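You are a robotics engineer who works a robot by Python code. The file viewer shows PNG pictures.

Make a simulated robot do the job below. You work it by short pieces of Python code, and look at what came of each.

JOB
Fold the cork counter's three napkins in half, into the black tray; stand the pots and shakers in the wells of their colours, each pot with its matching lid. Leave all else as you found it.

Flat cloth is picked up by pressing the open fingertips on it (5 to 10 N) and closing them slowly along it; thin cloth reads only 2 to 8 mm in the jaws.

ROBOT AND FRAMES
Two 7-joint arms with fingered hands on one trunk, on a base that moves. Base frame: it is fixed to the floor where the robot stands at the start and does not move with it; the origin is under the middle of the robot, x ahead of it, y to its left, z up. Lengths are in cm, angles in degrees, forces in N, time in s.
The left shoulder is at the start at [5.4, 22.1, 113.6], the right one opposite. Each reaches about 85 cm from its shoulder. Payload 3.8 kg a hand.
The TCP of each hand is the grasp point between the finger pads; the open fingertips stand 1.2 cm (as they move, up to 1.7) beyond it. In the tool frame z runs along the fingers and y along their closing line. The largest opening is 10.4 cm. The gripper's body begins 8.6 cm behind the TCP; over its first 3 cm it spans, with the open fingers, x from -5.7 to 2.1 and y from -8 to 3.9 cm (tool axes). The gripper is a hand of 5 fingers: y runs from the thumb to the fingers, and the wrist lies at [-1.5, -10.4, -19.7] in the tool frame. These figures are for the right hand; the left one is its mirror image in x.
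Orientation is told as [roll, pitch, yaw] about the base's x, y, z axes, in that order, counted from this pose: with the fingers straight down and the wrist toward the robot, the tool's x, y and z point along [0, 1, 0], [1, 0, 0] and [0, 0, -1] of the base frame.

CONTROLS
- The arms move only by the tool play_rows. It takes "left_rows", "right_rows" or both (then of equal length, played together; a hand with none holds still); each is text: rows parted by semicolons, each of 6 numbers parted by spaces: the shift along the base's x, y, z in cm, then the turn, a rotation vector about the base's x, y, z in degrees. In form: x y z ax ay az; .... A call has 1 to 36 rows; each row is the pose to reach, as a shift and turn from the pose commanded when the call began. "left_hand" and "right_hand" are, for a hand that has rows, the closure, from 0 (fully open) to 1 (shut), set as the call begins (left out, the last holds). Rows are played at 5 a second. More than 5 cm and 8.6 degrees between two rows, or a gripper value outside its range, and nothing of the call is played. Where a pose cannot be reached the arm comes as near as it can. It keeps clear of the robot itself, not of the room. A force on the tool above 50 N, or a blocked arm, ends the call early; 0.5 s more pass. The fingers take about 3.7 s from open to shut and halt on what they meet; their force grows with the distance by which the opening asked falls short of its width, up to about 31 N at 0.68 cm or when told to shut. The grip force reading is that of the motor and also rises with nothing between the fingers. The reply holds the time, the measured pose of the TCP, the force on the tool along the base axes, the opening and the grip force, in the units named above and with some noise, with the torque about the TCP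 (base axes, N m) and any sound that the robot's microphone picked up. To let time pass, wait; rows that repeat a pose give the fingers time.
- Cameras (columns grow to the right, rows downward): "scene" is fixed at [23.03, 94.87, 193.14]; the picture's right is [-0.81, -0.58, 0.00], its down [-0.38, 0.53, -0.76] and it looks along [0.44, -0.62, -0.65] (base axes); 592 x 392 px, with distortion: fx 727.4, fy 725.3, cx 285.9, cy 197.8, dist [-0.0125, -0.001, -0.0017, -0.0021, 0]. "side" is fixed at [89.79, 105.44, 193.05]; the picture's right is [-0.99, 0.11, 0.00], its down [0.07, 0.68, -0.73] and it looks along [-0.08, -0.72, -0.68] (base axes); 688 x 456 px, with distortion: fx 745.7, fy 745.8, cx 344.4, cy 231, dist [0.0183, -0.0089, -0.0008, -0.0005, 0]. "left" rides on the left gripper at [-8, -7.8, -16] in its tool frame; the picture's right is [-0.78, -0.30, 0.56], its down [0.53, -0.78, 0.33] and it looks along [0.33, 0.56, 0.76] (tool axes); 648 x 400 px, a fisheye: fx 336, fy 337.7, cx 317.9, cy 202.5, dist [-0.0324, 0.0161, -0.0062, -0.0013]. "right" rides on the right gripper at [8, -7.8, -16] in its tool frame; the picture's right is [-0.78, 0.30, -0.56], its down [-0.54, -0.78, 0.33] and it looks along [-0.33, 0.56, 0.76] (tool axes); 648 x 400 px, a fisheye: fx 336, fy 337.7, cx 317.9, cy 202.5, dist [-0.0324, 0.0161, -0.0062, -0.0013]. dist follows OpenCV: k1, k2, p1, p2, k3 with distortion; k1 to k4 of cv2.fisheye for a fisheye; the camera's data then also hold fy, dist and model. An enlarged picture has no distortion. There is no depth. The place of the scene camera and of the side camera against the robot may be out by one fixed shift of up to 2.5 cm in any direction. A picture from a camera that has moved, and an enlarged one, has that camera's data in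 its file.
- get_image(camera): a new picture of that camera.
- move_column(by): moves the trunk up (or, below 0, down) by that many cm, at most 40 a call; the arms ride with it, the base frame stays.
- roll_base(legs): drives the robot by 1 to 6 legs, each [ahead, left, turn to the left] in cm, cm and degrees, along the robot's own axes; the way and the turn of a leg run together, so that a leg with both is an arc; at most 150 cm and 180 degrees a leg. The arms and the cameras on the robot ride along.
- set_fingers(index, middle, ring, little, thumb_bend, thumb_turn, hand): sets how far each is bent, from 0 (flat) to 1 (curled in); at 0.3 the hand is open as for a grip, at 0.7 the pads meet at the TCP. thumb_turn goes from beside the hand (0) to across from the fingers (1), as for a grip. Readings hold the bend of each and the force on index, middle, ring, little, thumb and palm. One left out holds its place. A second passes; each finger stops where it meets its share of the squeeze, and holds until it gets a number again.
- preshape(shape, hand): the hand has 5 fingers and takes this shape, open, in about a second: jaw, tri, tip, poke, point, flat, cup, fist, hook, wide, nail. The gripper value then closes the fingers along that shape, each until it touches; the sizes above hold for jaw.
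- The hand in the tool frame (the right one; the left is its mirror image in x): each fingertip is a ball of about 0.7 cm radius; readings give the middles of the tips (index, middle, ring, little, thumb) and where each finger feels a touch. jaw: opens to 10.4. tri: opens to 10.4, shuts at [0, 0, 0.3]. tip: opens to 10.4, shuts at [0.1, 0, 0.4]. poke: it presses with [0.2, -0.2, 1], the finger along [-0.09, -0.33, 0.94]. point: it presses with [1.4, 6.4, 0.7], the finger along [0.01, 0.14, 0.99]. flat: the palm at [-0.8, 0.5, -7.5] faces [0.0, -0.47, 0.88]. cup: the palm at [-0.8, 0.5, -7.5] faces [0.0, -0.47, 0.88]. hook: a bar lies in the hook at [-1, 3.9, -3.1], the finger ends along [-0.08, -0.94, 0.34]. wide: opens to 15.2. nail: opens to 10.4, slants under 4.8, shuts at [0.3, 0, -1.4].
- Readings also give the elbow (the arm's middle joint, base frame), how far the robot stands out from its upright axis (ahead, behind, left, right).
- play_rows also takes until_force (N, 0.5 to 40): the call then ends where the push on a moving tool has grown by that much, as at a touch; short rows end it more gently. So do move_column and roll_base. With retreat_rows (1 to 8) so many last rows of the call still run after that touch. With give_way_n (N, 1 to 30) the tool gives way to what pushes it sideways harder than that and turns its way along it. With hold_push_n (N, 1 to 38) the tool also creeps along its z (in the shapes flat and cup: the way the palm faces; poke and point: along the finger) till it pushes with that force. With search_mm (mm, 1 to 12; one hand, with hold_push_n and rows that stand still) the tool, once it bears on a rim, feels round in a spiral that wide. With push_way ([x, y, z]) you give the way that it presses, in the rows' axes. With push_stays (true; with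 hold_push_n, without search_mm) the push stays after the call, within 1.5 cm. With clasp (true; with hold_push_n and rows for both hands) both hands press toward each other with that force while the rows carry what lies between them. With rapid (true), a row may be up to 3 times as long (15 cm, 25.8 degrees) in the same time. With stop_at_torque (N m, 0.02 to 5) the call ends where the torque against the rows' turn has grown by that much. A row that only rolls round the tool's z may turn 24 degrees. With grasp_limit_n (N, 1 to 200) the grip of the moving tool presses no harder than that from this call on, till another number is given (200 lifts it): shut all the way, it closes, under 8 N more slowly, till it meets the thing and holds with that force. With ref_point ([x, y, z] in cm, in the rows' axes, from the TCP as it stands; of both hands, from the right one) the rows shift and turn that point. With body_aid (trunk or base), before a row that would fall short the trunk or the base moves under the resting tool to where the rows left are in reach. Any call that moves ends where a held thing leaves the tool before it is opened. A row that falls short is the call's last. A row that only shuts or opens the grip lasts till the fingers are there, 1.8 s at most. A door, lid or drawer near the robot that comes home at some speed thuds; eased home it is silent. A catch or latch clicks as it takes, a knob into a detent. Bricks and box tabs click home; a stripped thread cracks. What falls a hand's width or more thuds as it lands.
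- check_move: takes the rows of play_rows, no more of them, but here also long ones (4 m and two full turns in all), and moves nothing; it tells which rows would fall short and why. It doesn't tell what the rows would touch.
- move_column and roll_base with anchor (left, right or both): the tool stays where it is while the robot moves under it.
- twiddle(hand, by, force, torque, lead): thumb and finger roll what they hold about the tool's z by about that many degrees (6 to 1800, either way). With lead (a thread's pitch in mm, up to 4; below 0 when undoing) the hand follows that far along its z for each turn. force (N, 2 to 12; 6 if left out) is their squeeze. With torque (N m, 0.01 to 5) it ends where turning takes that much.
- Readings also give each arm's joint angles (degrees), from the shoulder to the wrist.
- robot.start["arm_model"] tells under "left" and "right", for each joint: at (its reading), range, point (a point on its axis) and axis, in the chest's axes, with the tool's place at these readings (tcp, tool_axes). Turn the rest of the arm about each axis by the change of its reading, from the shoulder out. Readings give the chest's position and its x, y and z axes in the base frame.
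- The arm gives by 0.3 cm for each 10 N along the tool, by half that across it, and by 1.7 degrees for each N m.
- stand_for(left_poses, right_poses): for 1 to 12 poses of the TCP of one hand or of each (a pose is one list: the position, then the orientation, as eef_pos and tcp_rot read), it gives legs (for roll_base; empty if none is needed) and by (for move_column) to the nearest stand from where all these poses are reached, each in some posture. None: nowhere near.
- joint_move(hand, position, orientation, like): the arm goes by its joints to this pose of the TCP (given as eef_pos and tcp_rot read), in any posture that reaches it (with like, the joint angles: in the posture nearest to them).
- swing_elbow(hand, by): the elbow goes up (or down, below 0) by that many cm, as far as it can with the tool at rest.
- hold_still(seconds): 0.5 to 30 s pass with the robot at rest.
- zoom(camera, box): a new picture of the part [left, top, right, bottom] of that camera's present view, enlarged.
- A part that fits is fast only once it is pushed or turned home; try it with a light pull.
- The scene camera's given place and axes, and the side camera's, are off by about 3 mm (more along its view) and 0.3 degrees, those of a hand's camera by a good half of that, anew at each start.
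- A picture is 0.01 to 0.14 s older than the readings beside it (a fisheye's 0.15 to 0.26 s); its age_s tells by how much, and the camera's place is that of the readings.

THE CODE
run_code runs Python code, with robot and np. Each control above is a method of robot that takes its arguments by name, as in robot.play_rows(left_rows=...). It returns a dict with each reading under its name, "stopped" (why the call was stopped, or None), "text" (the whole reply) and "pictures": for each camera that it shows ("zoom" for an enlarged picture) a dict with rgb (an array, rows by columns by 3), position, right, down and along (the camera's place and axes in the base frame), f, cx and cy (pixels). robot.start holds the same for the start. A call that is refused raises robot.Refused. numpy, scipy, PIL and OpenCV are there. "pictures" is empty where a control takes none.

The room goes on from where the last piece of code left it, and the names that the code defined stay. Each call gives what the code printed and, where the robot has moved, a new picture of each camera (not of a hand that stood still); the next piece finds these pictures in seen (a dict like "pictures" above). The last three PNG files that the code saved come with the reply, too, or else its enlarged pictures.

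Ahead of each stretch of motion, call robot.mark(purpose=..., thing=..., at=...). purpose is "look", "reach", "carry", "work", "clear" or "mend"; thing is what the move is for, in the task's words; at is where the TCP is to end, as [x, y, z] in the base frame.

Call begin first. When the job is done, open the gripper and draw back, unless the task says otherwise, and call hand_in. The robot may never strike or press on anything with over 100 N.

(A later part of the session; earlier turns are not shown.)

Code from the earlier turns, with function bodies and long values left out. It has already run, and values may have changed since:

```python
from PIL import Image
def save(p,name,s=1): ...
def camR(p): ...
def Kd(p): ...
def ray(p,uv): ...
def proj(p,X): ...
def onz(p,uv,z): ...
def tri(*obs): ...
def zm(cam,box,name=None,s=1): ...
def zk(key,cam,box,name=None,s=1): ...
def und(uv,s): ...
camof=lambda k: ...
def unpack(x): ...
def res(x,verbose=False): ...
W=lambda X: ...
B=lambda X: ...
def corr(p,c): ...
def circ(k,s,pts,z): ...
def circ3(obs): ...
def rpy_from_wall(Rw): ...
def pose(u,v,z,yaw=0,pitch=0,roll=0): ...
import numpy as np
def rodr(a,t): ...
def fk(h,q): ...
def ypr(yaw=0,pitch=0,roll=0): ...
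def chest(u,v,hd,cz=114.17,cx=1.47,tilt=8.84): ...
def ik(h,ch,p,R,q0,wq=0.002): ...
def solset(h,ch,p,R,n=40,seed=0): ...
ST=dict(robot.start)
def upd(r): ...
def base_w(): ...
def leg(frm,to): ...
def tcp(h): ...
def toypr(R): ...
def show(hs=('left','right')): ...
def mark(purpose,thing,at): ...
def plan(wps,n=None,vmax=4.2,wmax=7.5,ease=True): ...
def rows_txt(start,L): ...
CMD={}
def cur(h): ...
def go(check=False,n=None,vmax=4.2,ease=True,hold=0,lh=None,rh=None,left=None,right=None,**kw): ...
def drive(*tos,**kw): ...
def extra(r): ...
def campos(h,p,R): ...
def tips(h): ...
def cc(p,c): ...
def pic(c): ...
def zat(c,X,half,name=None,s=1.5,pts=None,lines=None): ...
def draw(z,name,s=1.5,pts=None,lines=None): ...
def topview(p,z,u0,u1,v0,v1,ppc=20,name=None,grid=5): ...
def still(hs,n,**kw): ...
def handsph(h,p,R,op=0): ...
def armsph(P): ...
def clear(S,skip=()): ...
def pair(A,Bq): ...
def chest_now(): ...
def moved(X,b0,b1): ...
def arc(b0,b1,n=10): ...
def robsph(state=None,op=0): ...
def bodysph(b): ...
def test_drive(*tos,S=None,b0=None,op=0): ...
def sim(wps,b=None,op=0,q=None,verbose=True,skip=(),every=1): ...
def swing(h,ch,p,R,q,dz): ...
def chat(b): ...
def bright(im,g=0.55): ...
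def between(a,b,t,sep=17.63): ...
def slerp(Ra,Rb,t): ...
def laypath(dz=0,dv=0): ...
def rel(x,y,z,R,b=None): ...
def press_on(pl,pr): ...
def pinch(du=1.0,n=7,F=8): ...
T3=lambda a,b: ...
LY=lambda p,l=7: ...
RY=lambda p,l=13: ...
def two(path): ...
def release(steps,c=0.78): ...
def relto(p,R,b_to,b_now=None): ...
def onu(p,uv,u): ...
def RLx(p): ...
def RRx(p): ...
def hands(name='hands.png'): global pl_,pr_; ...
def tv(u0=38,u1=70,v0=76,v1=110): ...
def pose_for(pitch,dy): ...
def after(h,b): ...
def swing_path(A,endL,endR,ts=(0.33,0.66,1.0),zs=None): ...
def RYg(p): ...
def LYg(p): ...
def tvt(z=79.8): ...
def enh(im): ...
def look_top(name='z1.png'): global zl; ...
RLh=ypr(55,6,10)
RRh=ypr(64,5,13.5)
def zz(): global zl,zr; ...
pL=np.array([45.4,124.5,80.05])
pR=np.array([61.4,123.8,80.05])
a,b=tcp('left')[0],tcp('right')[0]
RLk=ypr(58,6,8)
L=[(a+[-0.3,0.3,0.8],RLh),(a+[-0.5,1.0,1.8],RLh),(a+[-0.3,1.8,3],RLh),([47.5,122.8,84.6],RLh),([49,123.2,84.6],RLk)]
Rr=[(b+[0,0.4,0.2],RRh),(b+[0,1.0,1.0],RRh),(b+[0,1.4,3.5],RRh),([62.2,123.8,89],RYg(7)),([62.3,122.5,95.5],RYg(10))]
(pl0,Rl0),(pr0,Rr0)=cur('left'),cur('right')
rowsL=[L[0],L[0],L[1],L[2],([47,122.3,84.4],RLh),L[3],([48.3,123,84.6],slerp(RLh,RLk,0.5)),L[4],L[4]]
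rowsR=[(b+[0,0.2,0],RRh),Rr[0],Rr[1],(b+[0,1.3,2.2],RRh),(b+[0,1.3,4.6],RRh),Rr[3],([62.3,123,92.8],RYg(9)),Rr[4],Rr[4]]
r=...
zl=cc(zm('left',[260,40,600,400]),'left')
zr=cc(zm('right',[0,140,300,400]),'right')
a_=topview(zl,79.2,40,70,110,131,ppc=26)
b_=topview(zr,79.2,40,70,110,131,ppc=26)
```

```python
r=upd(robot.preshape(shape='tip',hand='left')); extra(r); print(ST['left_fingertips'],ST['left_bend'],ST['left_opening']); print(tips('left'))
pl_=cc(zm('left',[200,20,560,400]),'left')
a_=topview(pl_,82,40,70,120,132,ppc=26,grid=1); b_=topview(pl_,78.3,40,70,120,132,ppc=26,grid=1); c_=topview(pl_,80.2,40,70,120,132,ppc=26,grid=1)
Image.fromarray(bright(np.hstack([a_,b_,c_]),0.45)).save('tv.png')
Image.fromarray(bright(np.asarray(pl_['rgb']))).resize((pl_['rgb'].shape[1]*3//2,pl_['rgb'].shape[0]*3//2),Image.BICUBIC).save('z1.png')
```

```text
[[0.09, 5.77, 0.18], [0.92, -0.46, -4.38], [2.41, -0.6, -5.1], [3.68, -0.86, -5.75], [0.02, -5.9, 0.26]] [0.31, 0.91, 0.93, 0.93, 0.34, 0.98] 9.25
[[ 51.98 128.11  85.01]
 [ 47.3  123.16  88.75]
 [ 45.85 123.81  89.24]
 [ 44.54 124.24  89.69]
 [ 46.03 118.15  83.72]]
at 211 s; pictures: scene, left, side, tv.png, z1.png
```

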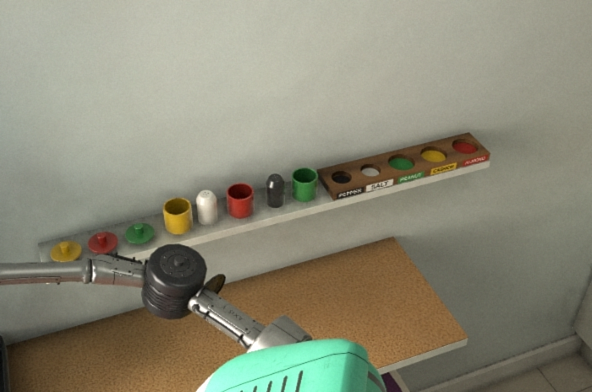

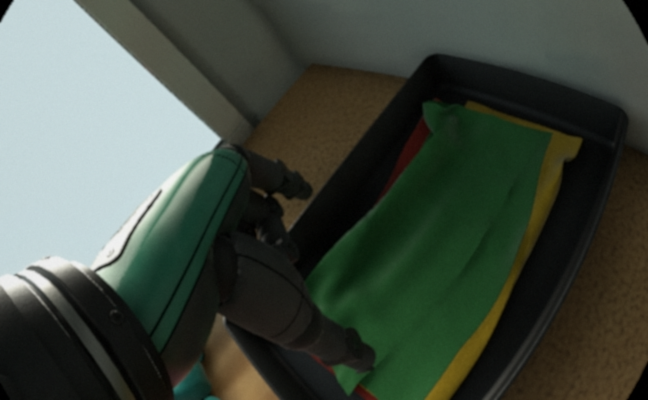

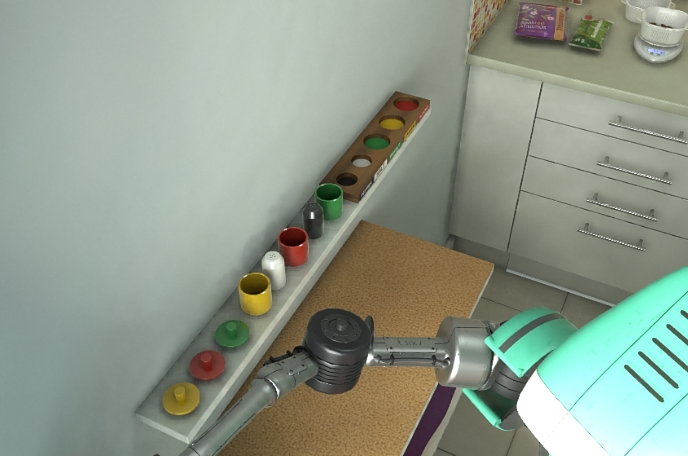

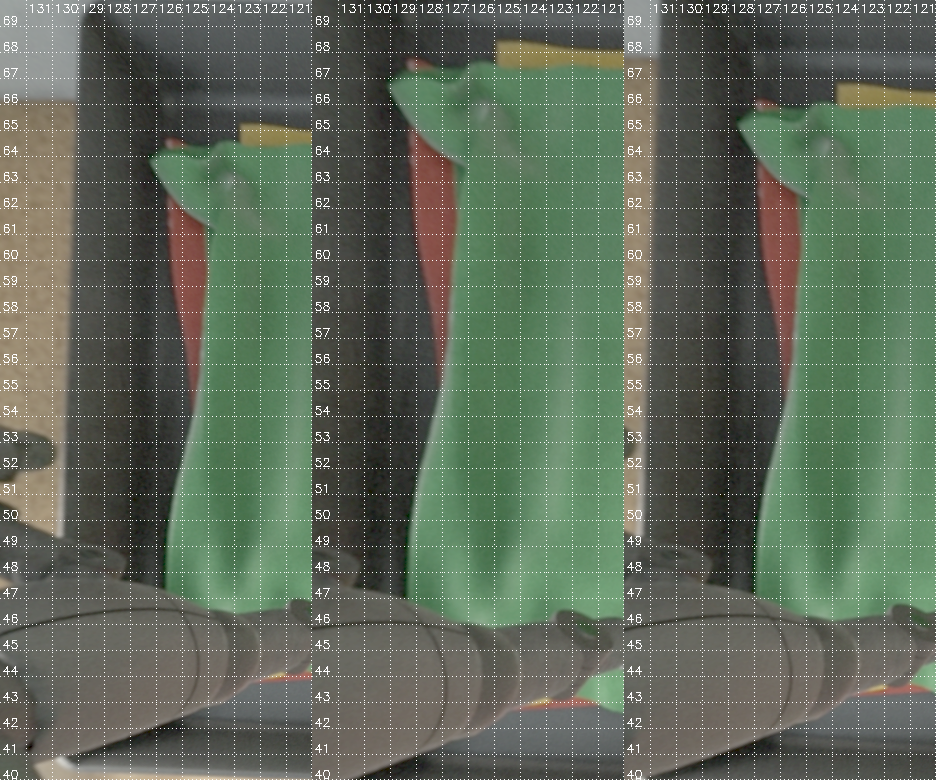

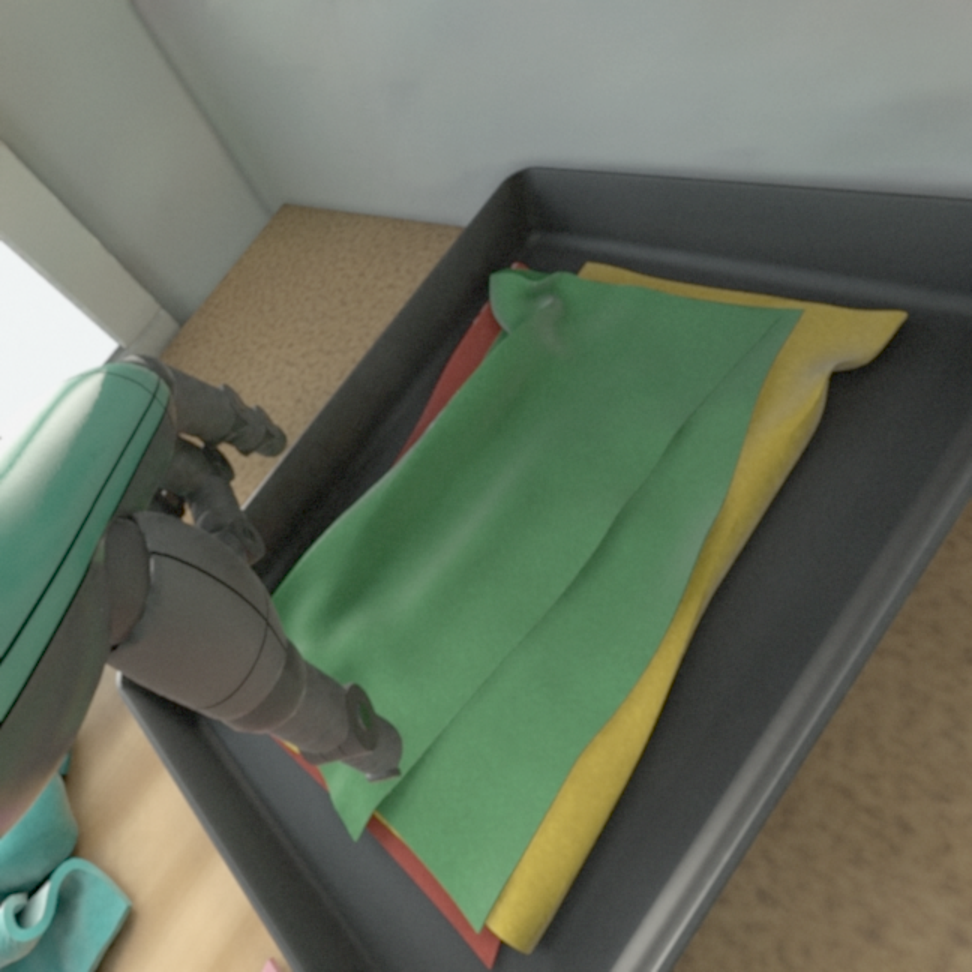

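```python
def tipose(idx,yaw,pitch,lean,half):
    R=ypr(yaw,pitch,lean); return (np.array(idx,float)-R@np.array([half,0.05,-0.38]),R)
half=2.3
W1=tipose([50.0,127.6,83.0],60,12,5,half); W2=tipose([50.0,127.55,80.5],60,12,5,half); W3=tipose([49.9,127.15,79.45],60,3,4,half)
q,_=sim({'left':[W1,W2,W3]},every=1,op=0.3,verbose=False); print(q)
print(go(left=[W1,W2,W3],check=True,vmax=1.2)['left'][-1][0])
mark('mend','green napkin',W3[0])
r=go(left=[tipose([50.0,127.3,84.6],60,11,5,half)],n=4,hold=7,lh=0.69); extra(r); show(['left']); print(ST['left_fingertips'],tips('left')[[0,4]])
r=go(left=[W1,W2,W3],vmax=1.1); extra(r); show(['left']); print(tips('left')[[0,4]])
zl=zat('left',[49,125,80],6); Image.fromarray(bright(np.asarray(zl['rgb']))).resize((972,972),Image.BICUBIC).save('z1.png')
zr=zat('right',[50,124,80],7); Image.fromarray(bright(np.asarray(zr['rgb']))).resize((972,972),Image.BICUBIC).save('z2.png')
```

```text
{'left': array([109.03, -14.86, -83.86,  28.3 ,  56.28, -61.45,  51.6 ])}
8 rows; every row is in reach
left fingertips at the last pose, as now bent (base frame): [[113.9, 81.5, 79.8], [107.6, 79.7, 84.3], [106.6, 80.9, 85.0], [105.8, 81.9, 85.5], [103.5, 76.1, 79.3]]
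[ 48.77 125.13  79.71]
  >> left joints allow a turn about the tool's z of: [60.0, -20.0]
t 215.8 stopped None base [ 1.08 65.47 59.55] chest [ 4.29 71.61 99.69] tilt 20.4
left p [ 48.85 125.3   84.54] ypr [59.9 10.7  5.4] F [ 0.53  0.1  -0.2 ] open 3.19 gf 0.0 ff [0.1, 0.1, 0.0, 0.0, 0.0, 0.0] 
    elbow [  7.05 107.5   99.39] q [111.9, -6.7, -85.0, 45.1, 49.9, -63.2, 62.4]
[[0.0, 2.39, 0.38], [0.96, -0.4, -4.67], [2.54, -0.71, -5.42], [3.65, -0.77, -6.19], [-0.01, -2.41, 0.27]] [[ 50.05 127.4   84.61]
 [ 47.75 123.26  83.83]]
  >> left joints allow a turn about the tool's z of: [40.0, -10.0]
t 217.7 stopped None base [ 1.08 65.47 59.55] chest [ 4.27 71.6  99.72] tilt 20.4
left p [ 48.76 125.14  79.7 ] ypr [59.9  3.   4.1] F [0.37 0.35 0.2 ] open 3.19 gf 0.0 ff [0.1, 0.0, 0.0, 0.0, 0.1, 0.1] 
    elbow [  9.94 104.49  97.99] q [109.0, -14.7, -84.1, 28.4, 56.6, -61.2, 51.6]
[[ 49.98 127.22  79.45]
 [ 47.6  123.05  79.31]]
at 218 s; pictures: scene, left, side, z1.png, z2.png
```

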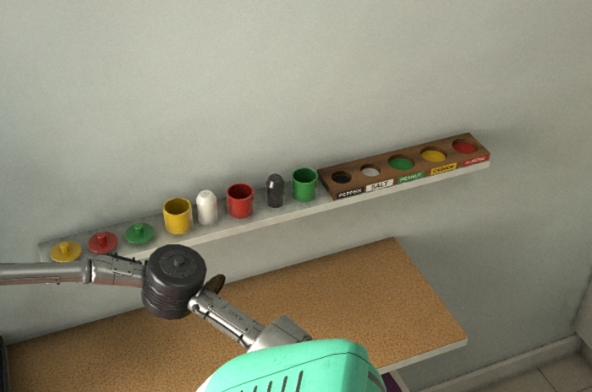

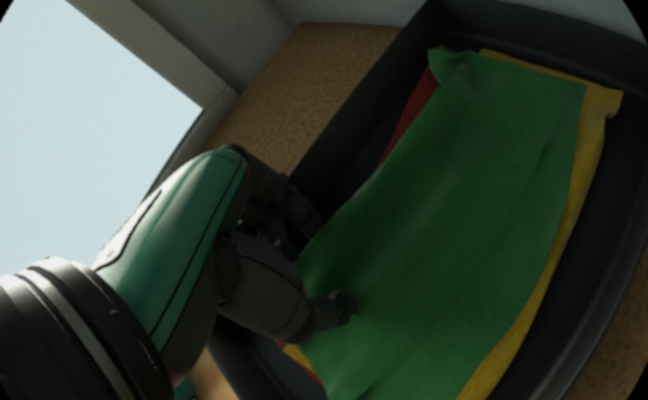

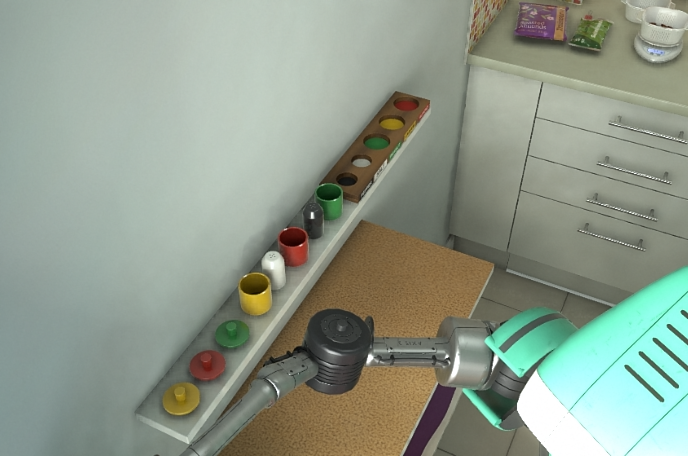

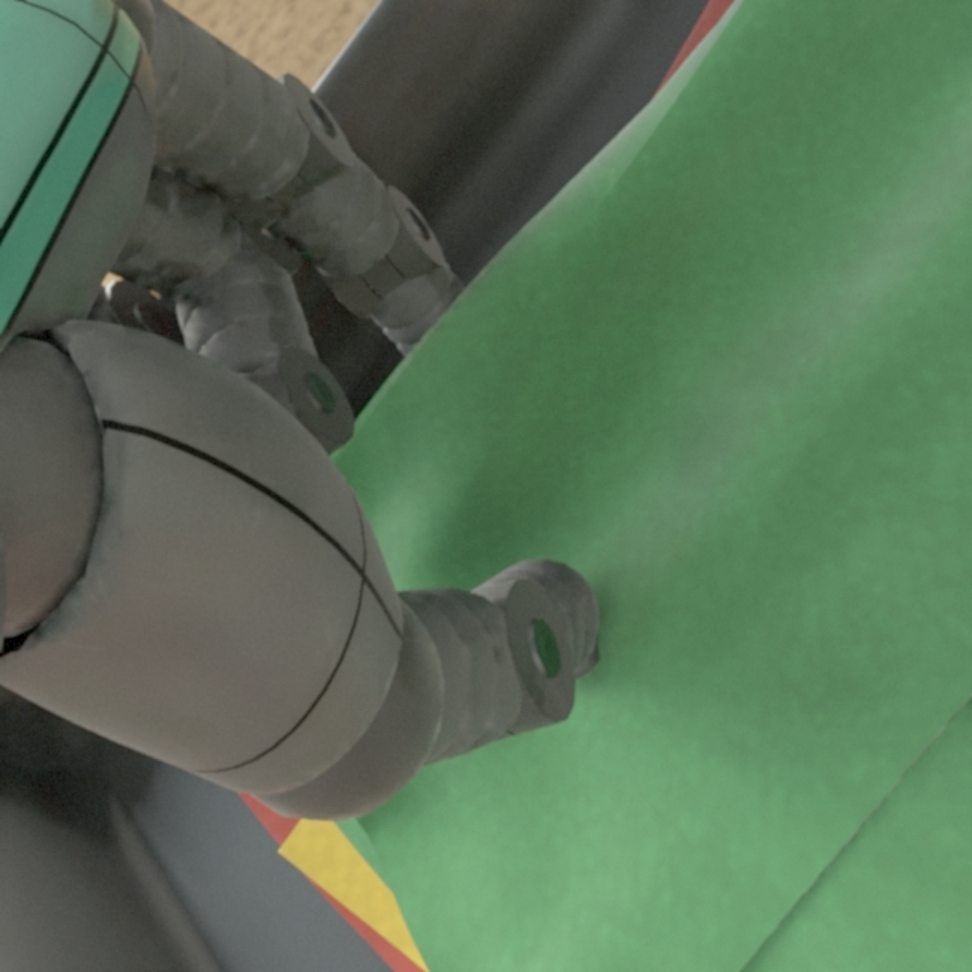

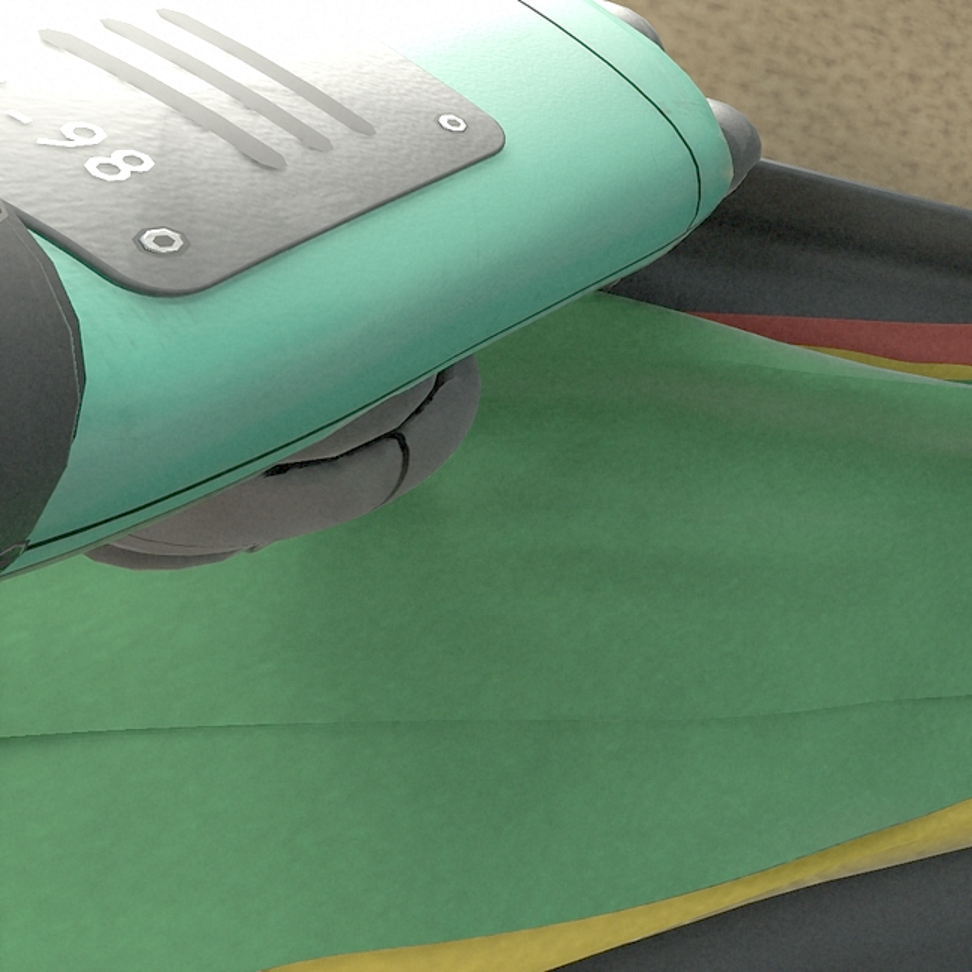

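```python
p0,R0=cur('left')
mark('work','green napkin',p0+[0,0,0.3])
seq=[(p0+[0,0,0.3*min(1,(i+1)/5)],R0) for i in range(7)]
r=upd(robot.play_rows(left_rows=rows_txt((p0,R0),seq),left_hand=1)); CMD['left']=seq[-1]; extra(r); show(['left']); print(ST['left_fingertips'],tips('left')[[0,4]])
zl=zat('left',[49,123,80],8); Image.fromarray(bright(np.asarray(zl['rgb']))).resize((972,972),Image.BICUBIC).save('z1.png')
if not r['stopped']:
    r=go(left=[(seq[-1][0]+[0,-0.6,1.2],R0)],n=2); extra(r); show(['left'])
    zl=zat('left',[49,122,80],10); Image.fromarray(bright(np.asarray(zl['rgb']))).resize((972,972),Image.BICUBIC).save('z2.png')
```

```text
>> left joints allow a turn about the tool's z of: [40.0, -10.0]
t 221.4 stopped None base [ 1.08 65.47 59.55] chest [ 4.28 71.61 99.72] tilt 20.4
left p [ 48.78 125.18  79.95] ypr [59.9  3.1  4.1] F [ 0.22  0.02 -0.1 ] open 0.0 gf 31.0 ff [0.0, 0.0, 0.0, 0.0, 0.0, 0.0] 
    elbow [  9.91 104.58  98.09] q [109.2, -14.6, -84.0, 28.7, 56.5, -61.5, 51.8]
[[-0.11, 0.94, 0.49], [0.93, -0.18, -5.81], [2.51, -0.44, -6.53], [3.65, -0.58, -6.99], [0.0, -0.42, 0.37]] [[ 49.38 125.94  79.52]
 [ 48.6  124.82  79.56]]
  >> left joints allow a turn about the tool's z of: [40.0, -10.0]
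t 222.2 stopped None base [ 1.08 65.47 59.55] chest [ 4.27 71.6  99.72] tilt 20.4
left p [ 48.71 124.61  81.19] ypr [60.   3.2  4.1] F [ 0.2   0.25 -0.3 ] open 0.0 gf 31.2 ff [0.1, 0.1, 0.1, 0.0, 0.0, 0.0] 
    elbow [  9.42 105.12  98.6 ] q [110.2, -13.3, -83.5, 32.1, 56.2, -63.5, 53.1]
at 222 s; pictures: scene, left, side, z1.png, z2.png
```

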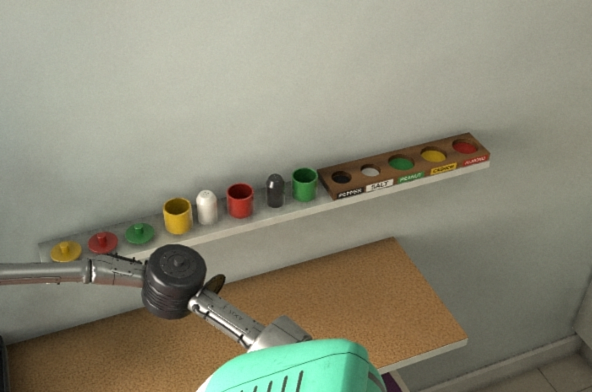

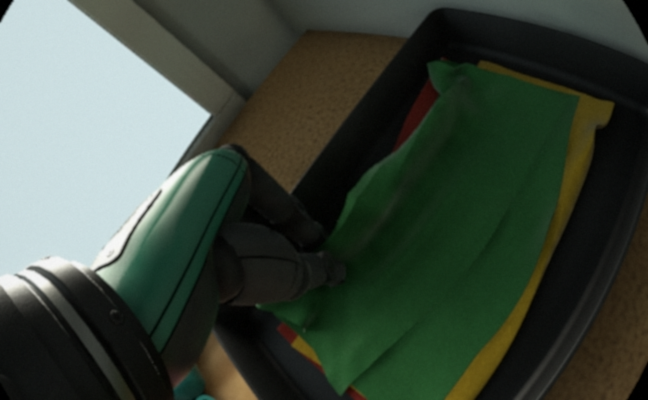

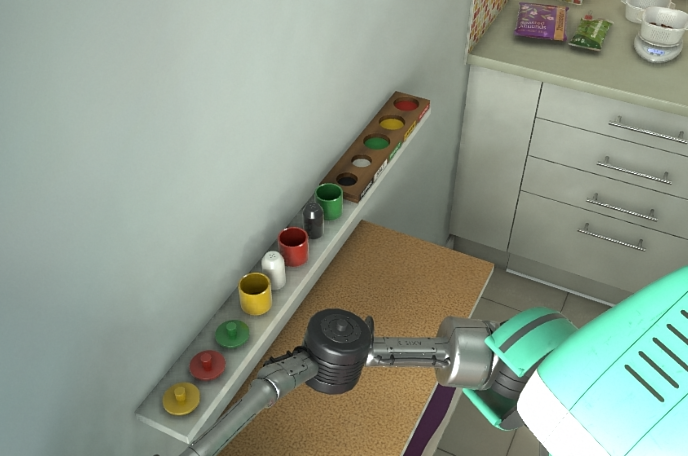

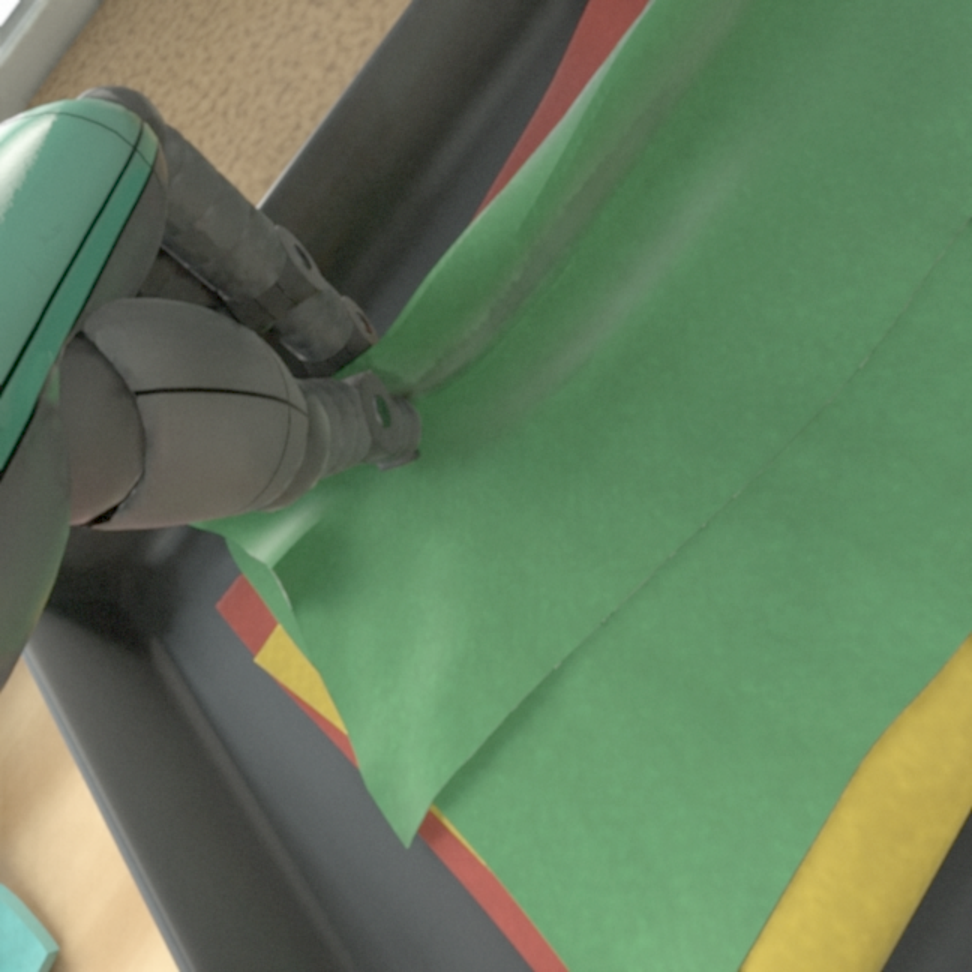

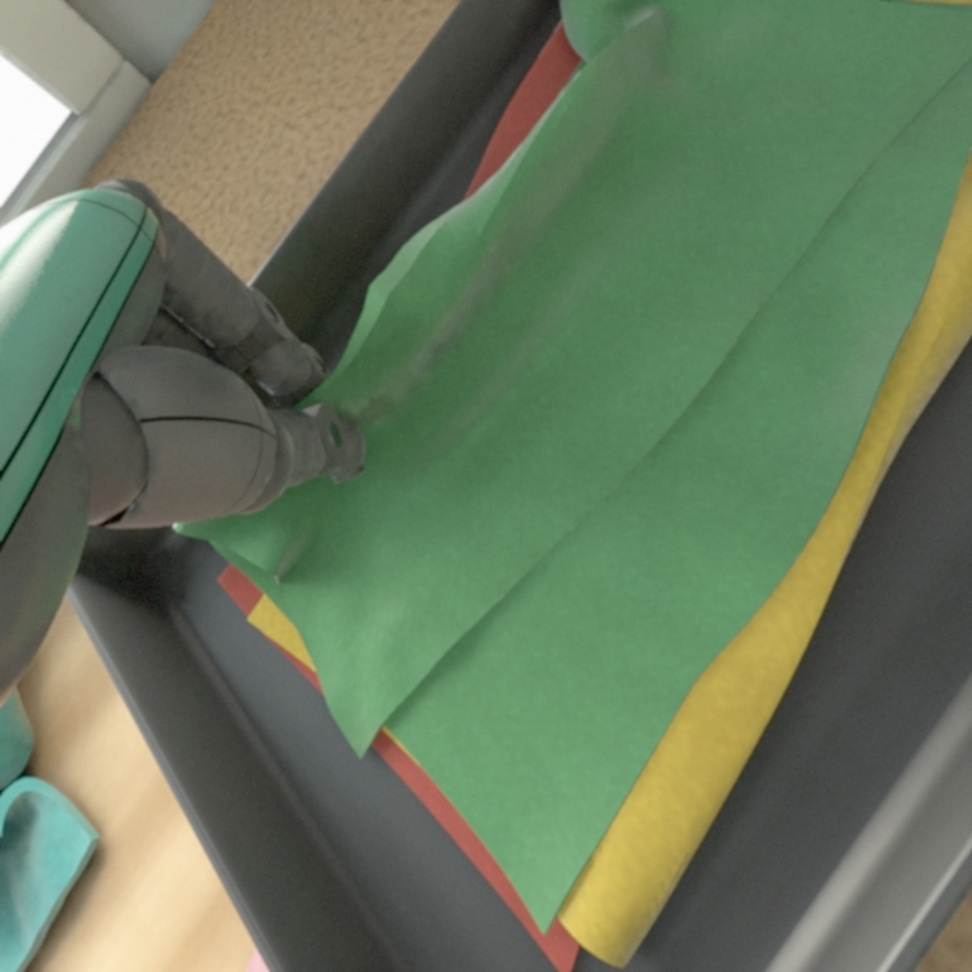

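```python
p0,R0=cur('left')
mark('work','green napkin',p0+[0.4,-3.4,-0.3])
r=go(left=[(p0+[0.4,-3.4,-0.3],ypr(63,3,4))],vmax=0.9); extra(r); show(['left'])
def zl_top():
    global zl
    zl=cc(zm('left',[220,20,600,400]),'left'); zr=cc(zm('right',[0,140,300,400]),'right')
    Image.fromarray(bright(np.asarray(zl['rgb']))).resize((972,972),Image.BICUBIC).save('z1.png')
    a_=topview(zl,79.2,40,70,110,131,ppc=26); b_=topview(zr,79.2,40,70,110,131,ppc=26)
    Image.fromarray(bright(np.hstack([a_,b_]))).save('tv.png')
zl_top()
```

```text
>> left joints allow a turn about the tool's z of: [60.0, -10.0]
t 223.9 stopped None base [ 1.08 65.47 59.55] chest [ 4.28 71.61 99.72] tilt 20.4
left p [ 49.18 121.21  80.87] ypr [62.8  3.1  4.2] F [-0.25  0.2  -0.1 ] open 0.0 gf 31.0 ff [0.1, 0.0, 0.2, 0.0, 0.0, 0.0] 
    elbow [  9.14 105.39  98.41] q [109.9, -12.5, -84.9, 40.2, 53.1, -68.5, 62.9]
at 224 s; pictures: scene, left, side, z1.png, tv.png
```

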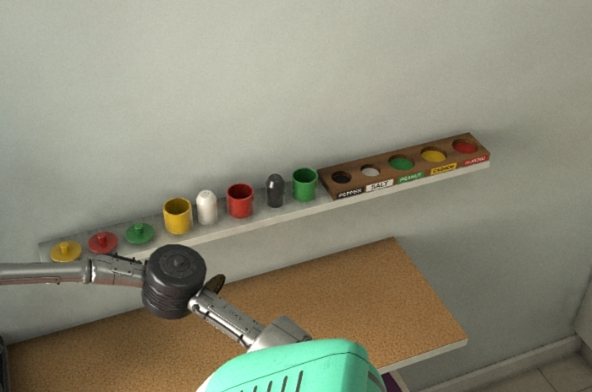

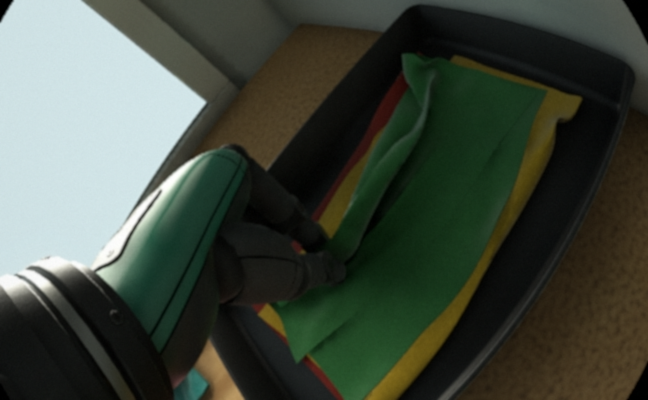

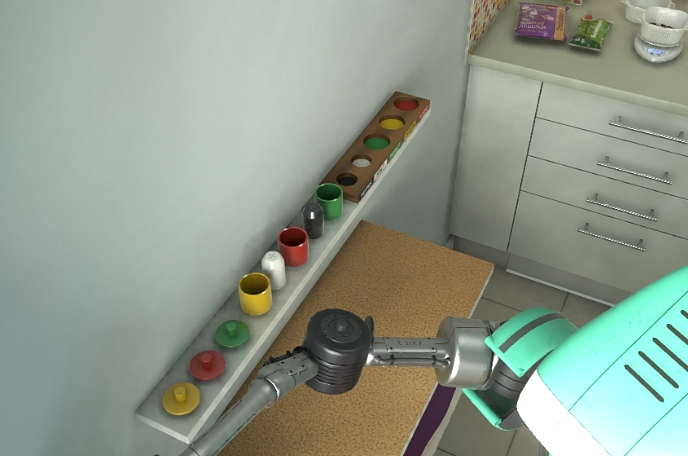

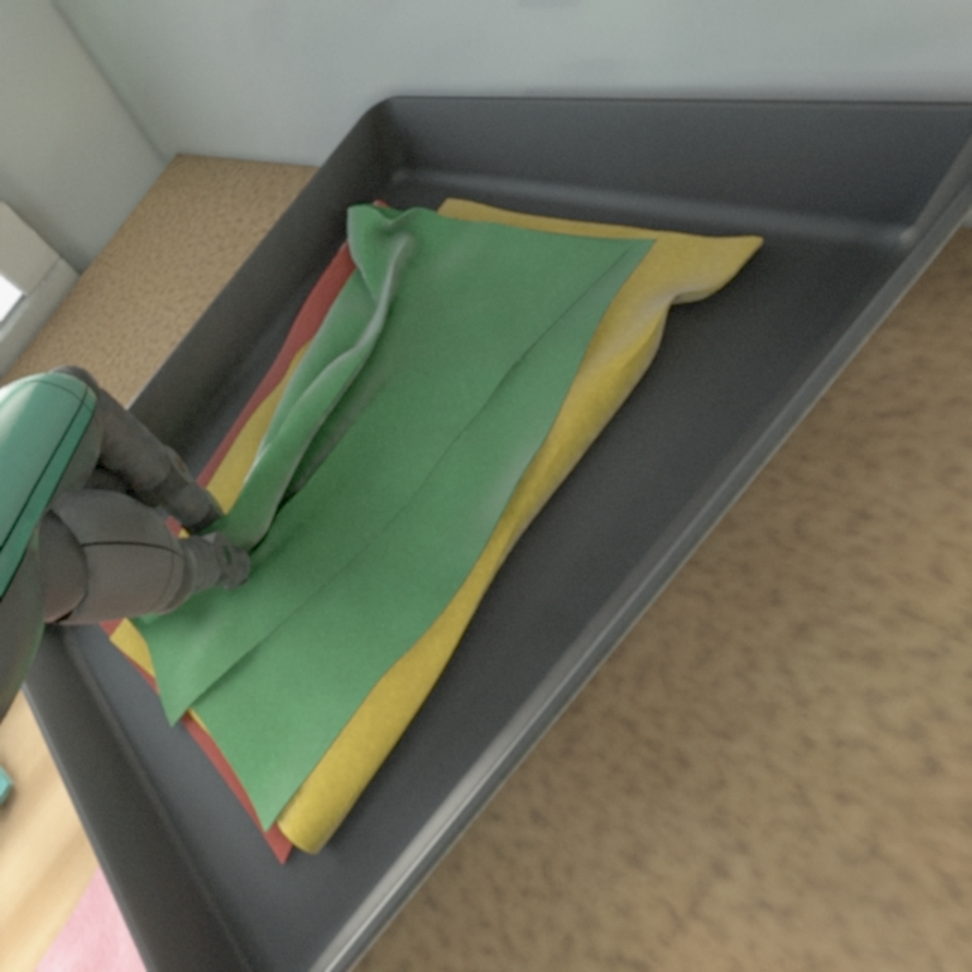

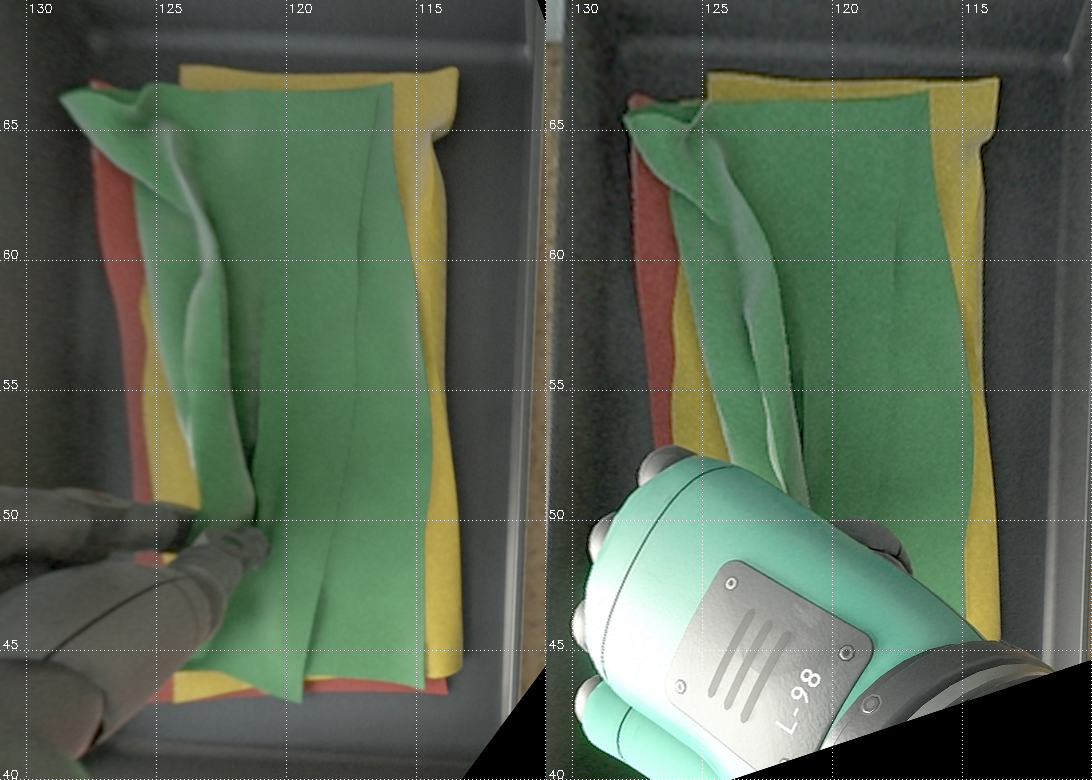

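```python
R0=ypr(62,4,6)
L=[([49.9,120.6,84.5],R0),([50.8,118.3,87.6],R0),([51.0,113.6,87.8],R0)]
Rr=[([62.3,122,98],RYg(10)),([62.3,121,101],RYg(10)),([62.3,120.5,102],RYg(10))]
q,_=sim({'left':L,'right':Rr},every=1)
```

```text
l [ 49. 121.  82.] e0.0 H(2.7, 'counter', 4) A(15.6, 'trayFr', 6) el[  9. 106.  99.]| r [ 62. 122.  96.] e0.0 H(3.1, 'wall', 14) A(7.0, 'shelf', 0) el[ 49.  80. 105.]| (4.2, (30, 31))
 l [ 50. 121.  84.] e0.0 H(4.7, 'counter', 4) A(17.4, 'trayFr', 6) el[  9. 106. 100.]| r [ 62. 122.  98.] e0.0 H(3.0, 'wall', 14) A(7.3, 'shelf', 0) el[ 49.  80. 106.]| (3.9, (30, 31))
 l [ 50. 120.  86.] e0.0 H(6.7, 'trayFr', 12) A(18.6, 'table', 0) el[ 10. 105. 101.]| r [ 62. 122.  99.] e0.0 H(3.0, 'wall', 14) A(7.6, 'shelf', 0) el[ 48.  80. 107.]| (3.5, (30, 31))
 l [ 51. 119.  87.] e0.0 H(7.8, 'trayN', 25) A(19.1, 'table', 7) el[ 10. 104. 101.]| r [ 62. 121. 101.] e0.0 H(3.0, 'wall', 14) A(8.0, 'shelf', 0) el[ 48.  79. 107.]| (3.8, (30, 31))
 l [ 51. 117.  88.] e0.0 H(6.7, 'trayN', 25) A(19.1, 'table', 7) el[ 10. 104. 102.]| r [ 62. 121. 102.] e0.0 H(3.0, 'wall', 14) A(8.1, 'shelf', 0) el[ 48.  79. 108.]| (4.9, (30, 31))
 l [ 51. 115.  88.] e0.0 H(5.5, 'trayN', 25) A(19.2, 'table', 7) el[ 10. 104. 102.]| r [ 62. 121. 102.] e0.0 H(3.0, 'wall', 14) A(8.1, 'shelf', 0) el[ 48.  79. 108.]| (6.3, (31, 37))
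 l [ 51. 114.  88.] e0.0 H(5.0, 'trayN', 25) A(19.2, 'table', 7) el[ 10. 104. 102.]| r [ 62. 120. 102.] e0.0 H(3.0, 'wall', 14) A(8.1, 'shelf', 0) el[ 48.  79. 108.]| (6.0, (31, 37))
{'left': array([116., -15., -82.,  49.,  54., -77.,  70.]), 'right': array([ 131.,   30.,  -87.,   54., -109.,   69., -165.])}
at 224 s; pictures: none, as the robot has not moved
```

```python
mark('work','green napkin',L[1][0])
r=go(left=L[:2],right=[Rr[0],Rr[2]],vmax=2.0); extra(r); show()
zl_top()
```

```text
>> left joints allow a turn about the tool's z of: [60.0, -10.0]
  >> right joints allow a turn about the tool's z of: [70.0, 0.0]
t 225.6 stopped None base [ 1.08 65.47 59.55] chest [ 4.32 71.71 99.54] tilt 20.6
left p [ 50.78 118.42  87.62] ypr [62.4  3.7  5.9] F [ 0.25  0.16 -0.2 ] open 0.0 gf 31.5 ff [0.0, 0.0, 0.0, 0.0, 0.0, 0.0] 
    elbow [ 10.18 103.92 101.7 ] q [117.2, -15.8, -82.8, 38.6, 57.5, -72.5, 62.5]
right p [ 62.26 120.48 102.07] ypr [63.7  9.8 12.8] F [-0.08 -0.05 -0.4 ] open 3.07 gf 0.0 ff [0.0, 0.0, 0.0, 0.1, 0.1, 0.0] 
    elbow [ 48.29  79.12 107.59] q [130.9, 29.9, -87.1, 53.6, -108.7, 69.7, -164.7]
at 226 s; pictures: scene, right, left, side, z1.png, tv.png
```

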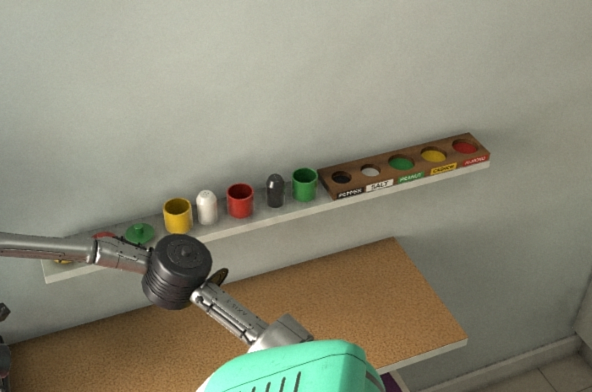

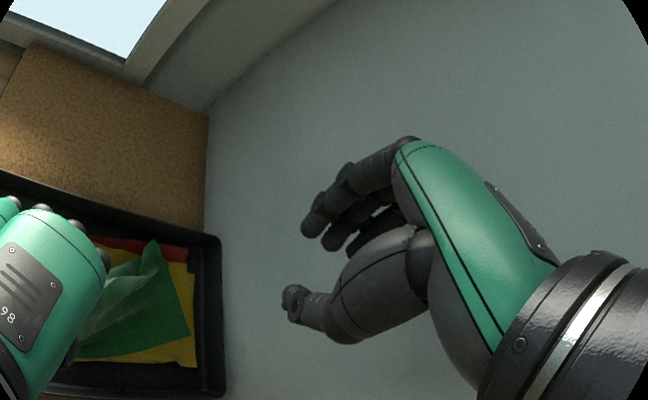

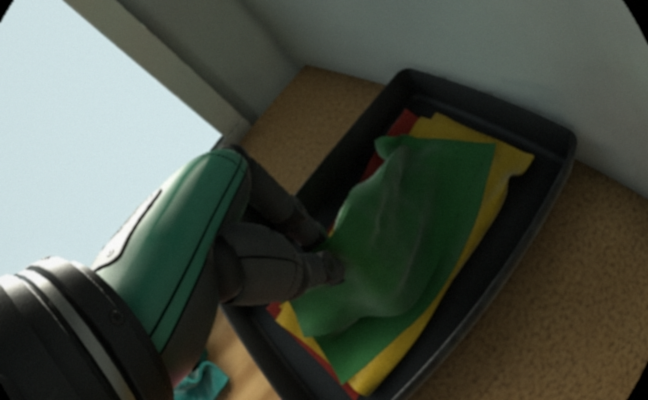

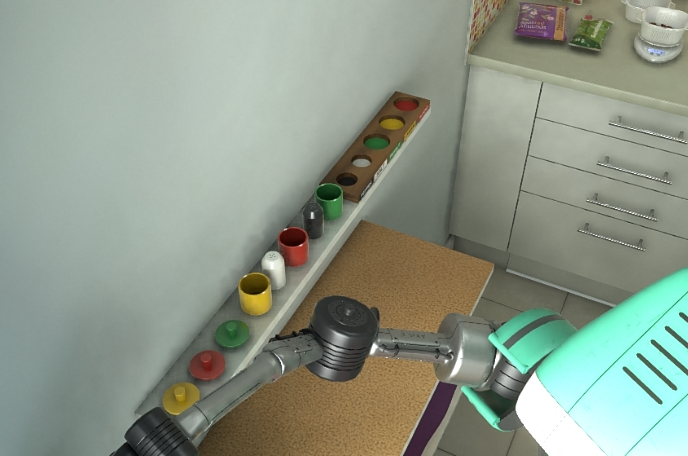

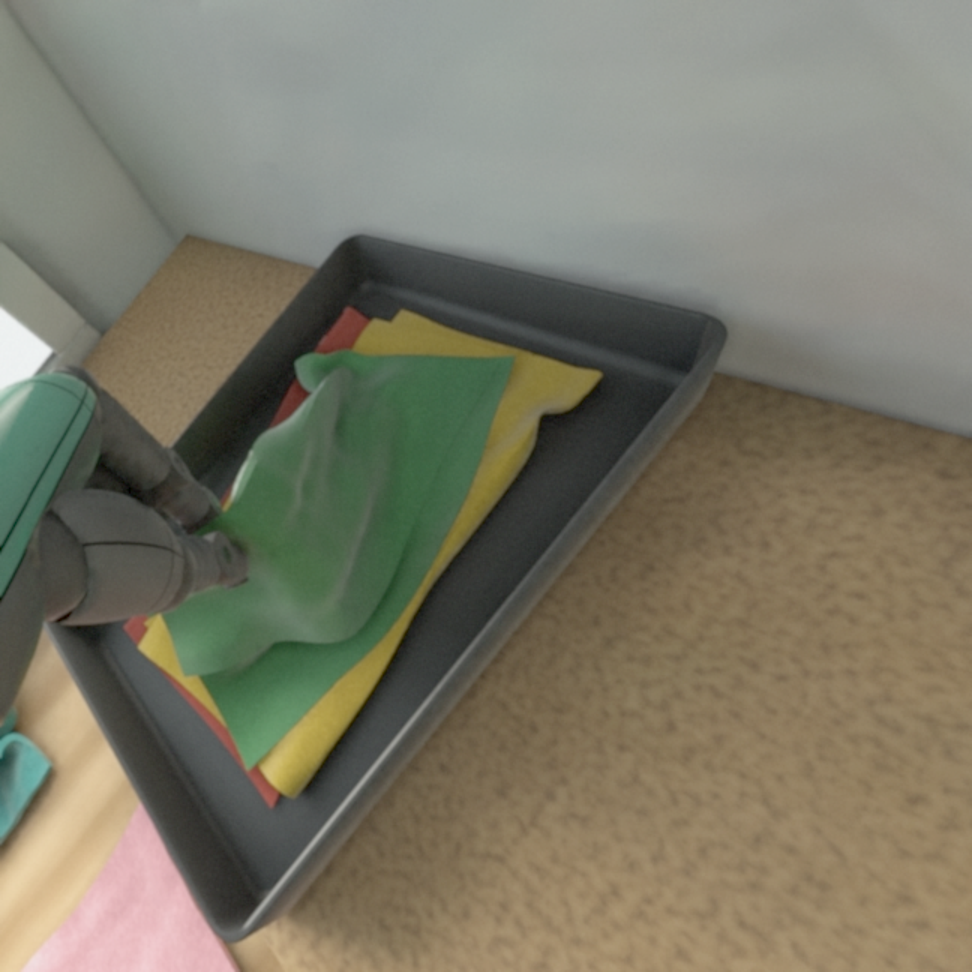

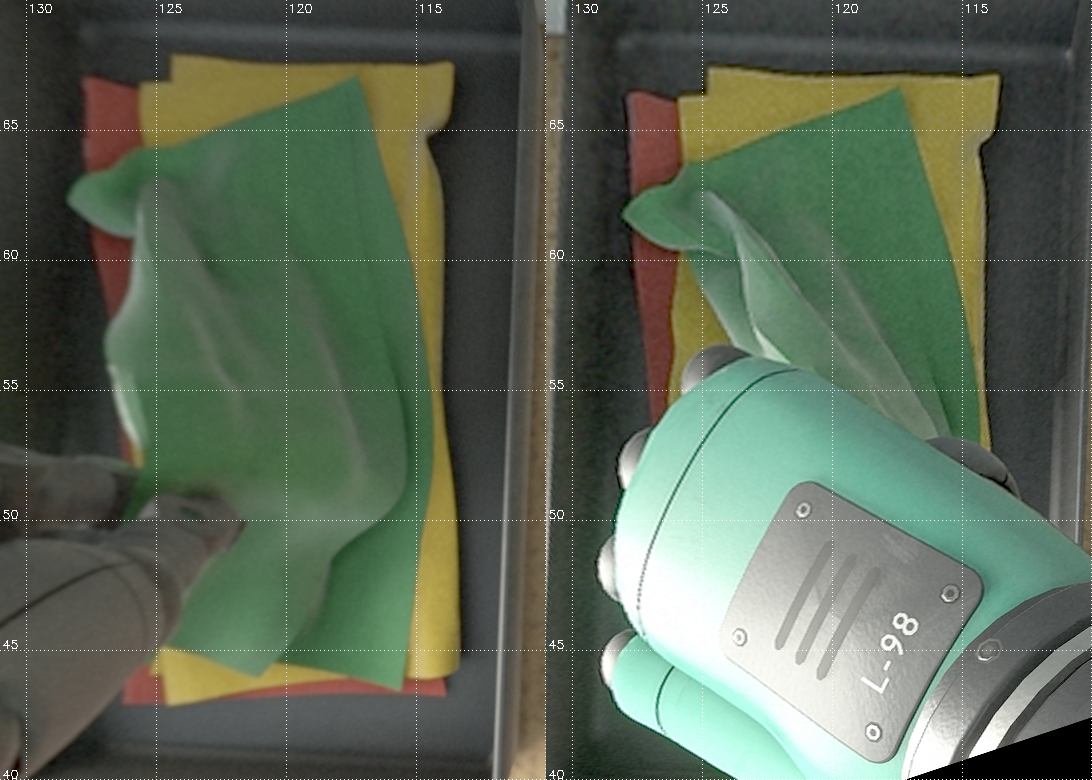

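```python
R1=ypr(76,6,12)
L=[([50.3,114.9,87.2],R1)]
q,_=sim({'left':L,'right':[cur('right')]},every=1)
mark('work','green napkin',L[0][0])
r=go(left=L,vmax=1.5); extra(r); show(['left'])
zl_prev=zl
zl_top()
```

```text
l [ 51. 118.  88.] e0.0 H(7.4, 'trayN', 25) A(19.1, 'table', 7) el[ 10. 104. 102.]| r [ 62. 120. 102.] e0.0 H(3.1, 'wall', 14) A(8.1, 'shelf', 0) el[ 48.  79. 108.]| (4.8, (30, 31))
 l [ 51. 117.  87.] e0.0 H(6.6, 'trayN', 25) A(19.0, 'table', 7) el[ 10. 105. 102.]| r [ 62. 120. 102.] e0.0 H(3.1, 'wall', 14) A(8.1, 'shelf', 0) el[ 48.  79. 108.]| (5.9, (30, 31))
 l [ 50. 116.  87.] e0.0 H(5.9, 'trayN', 25) A(19.0, 'table', 7) el[  9. 105. 102.]| r [ 62. 120. 102.] e0.0 H(3.1, 'wall', 14) A(8.1, 'shelf', 0) el[ 48.  79. 108.]| (7.0, (30, 31))
 l [ 50. 115.  87.] e0.0 H(5.3, 'trayN', 25) A(19.0, 'table', 7) el[  9. 105. 101.]| r [ 62. 120. 102.] e0.0 H(3.0, 'wall', 14) A(8.0, 'shelf', 0) el[ 48.  79. 108.]| (7.0, (31, 37))
 l [ 50. 115.  87.] e0.0 H(5.0, 'trayN', 25) A(19.0, 'table', 7) el[  9. 105. 101.]| r [ 62. 120. 102.] e0.0 H(3.0, 'wall', 14) A(8.0, 'shelf', 0) el[ 48.  79. 108.]| (6.9, (31, 37))
{'left': array([117., -13., -86.,  53.,  51., -81.,  89.]), 'right': array([ 131.,   30.,  -87.,   54., -109.,   69., -165.])}
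  >> left joints allow a turn about the tool's z of: [110.0, -10.0]
t 226.9 stopped None base [ 1.08 65.47 59.55] chest [ 4.32 71.67 99.56] tilt 20.6
left p [ 50.3  114.95  87.21] ypr [76.   6.1 12.2] F [ 0.25  0.16 -0.4 ] open 0.0 gf 31.1 ff [0.0, 0.0, 0.1, 0.1, 0.0, 0.0] 
    elbow [  9.37 105.06 101.2 ] q [116.3, -13.1, -84.9, 52.8, 50.3, -80.9, 88.8]
at 227 s; pictures: scene, left, side, z1.png, tv.png
```

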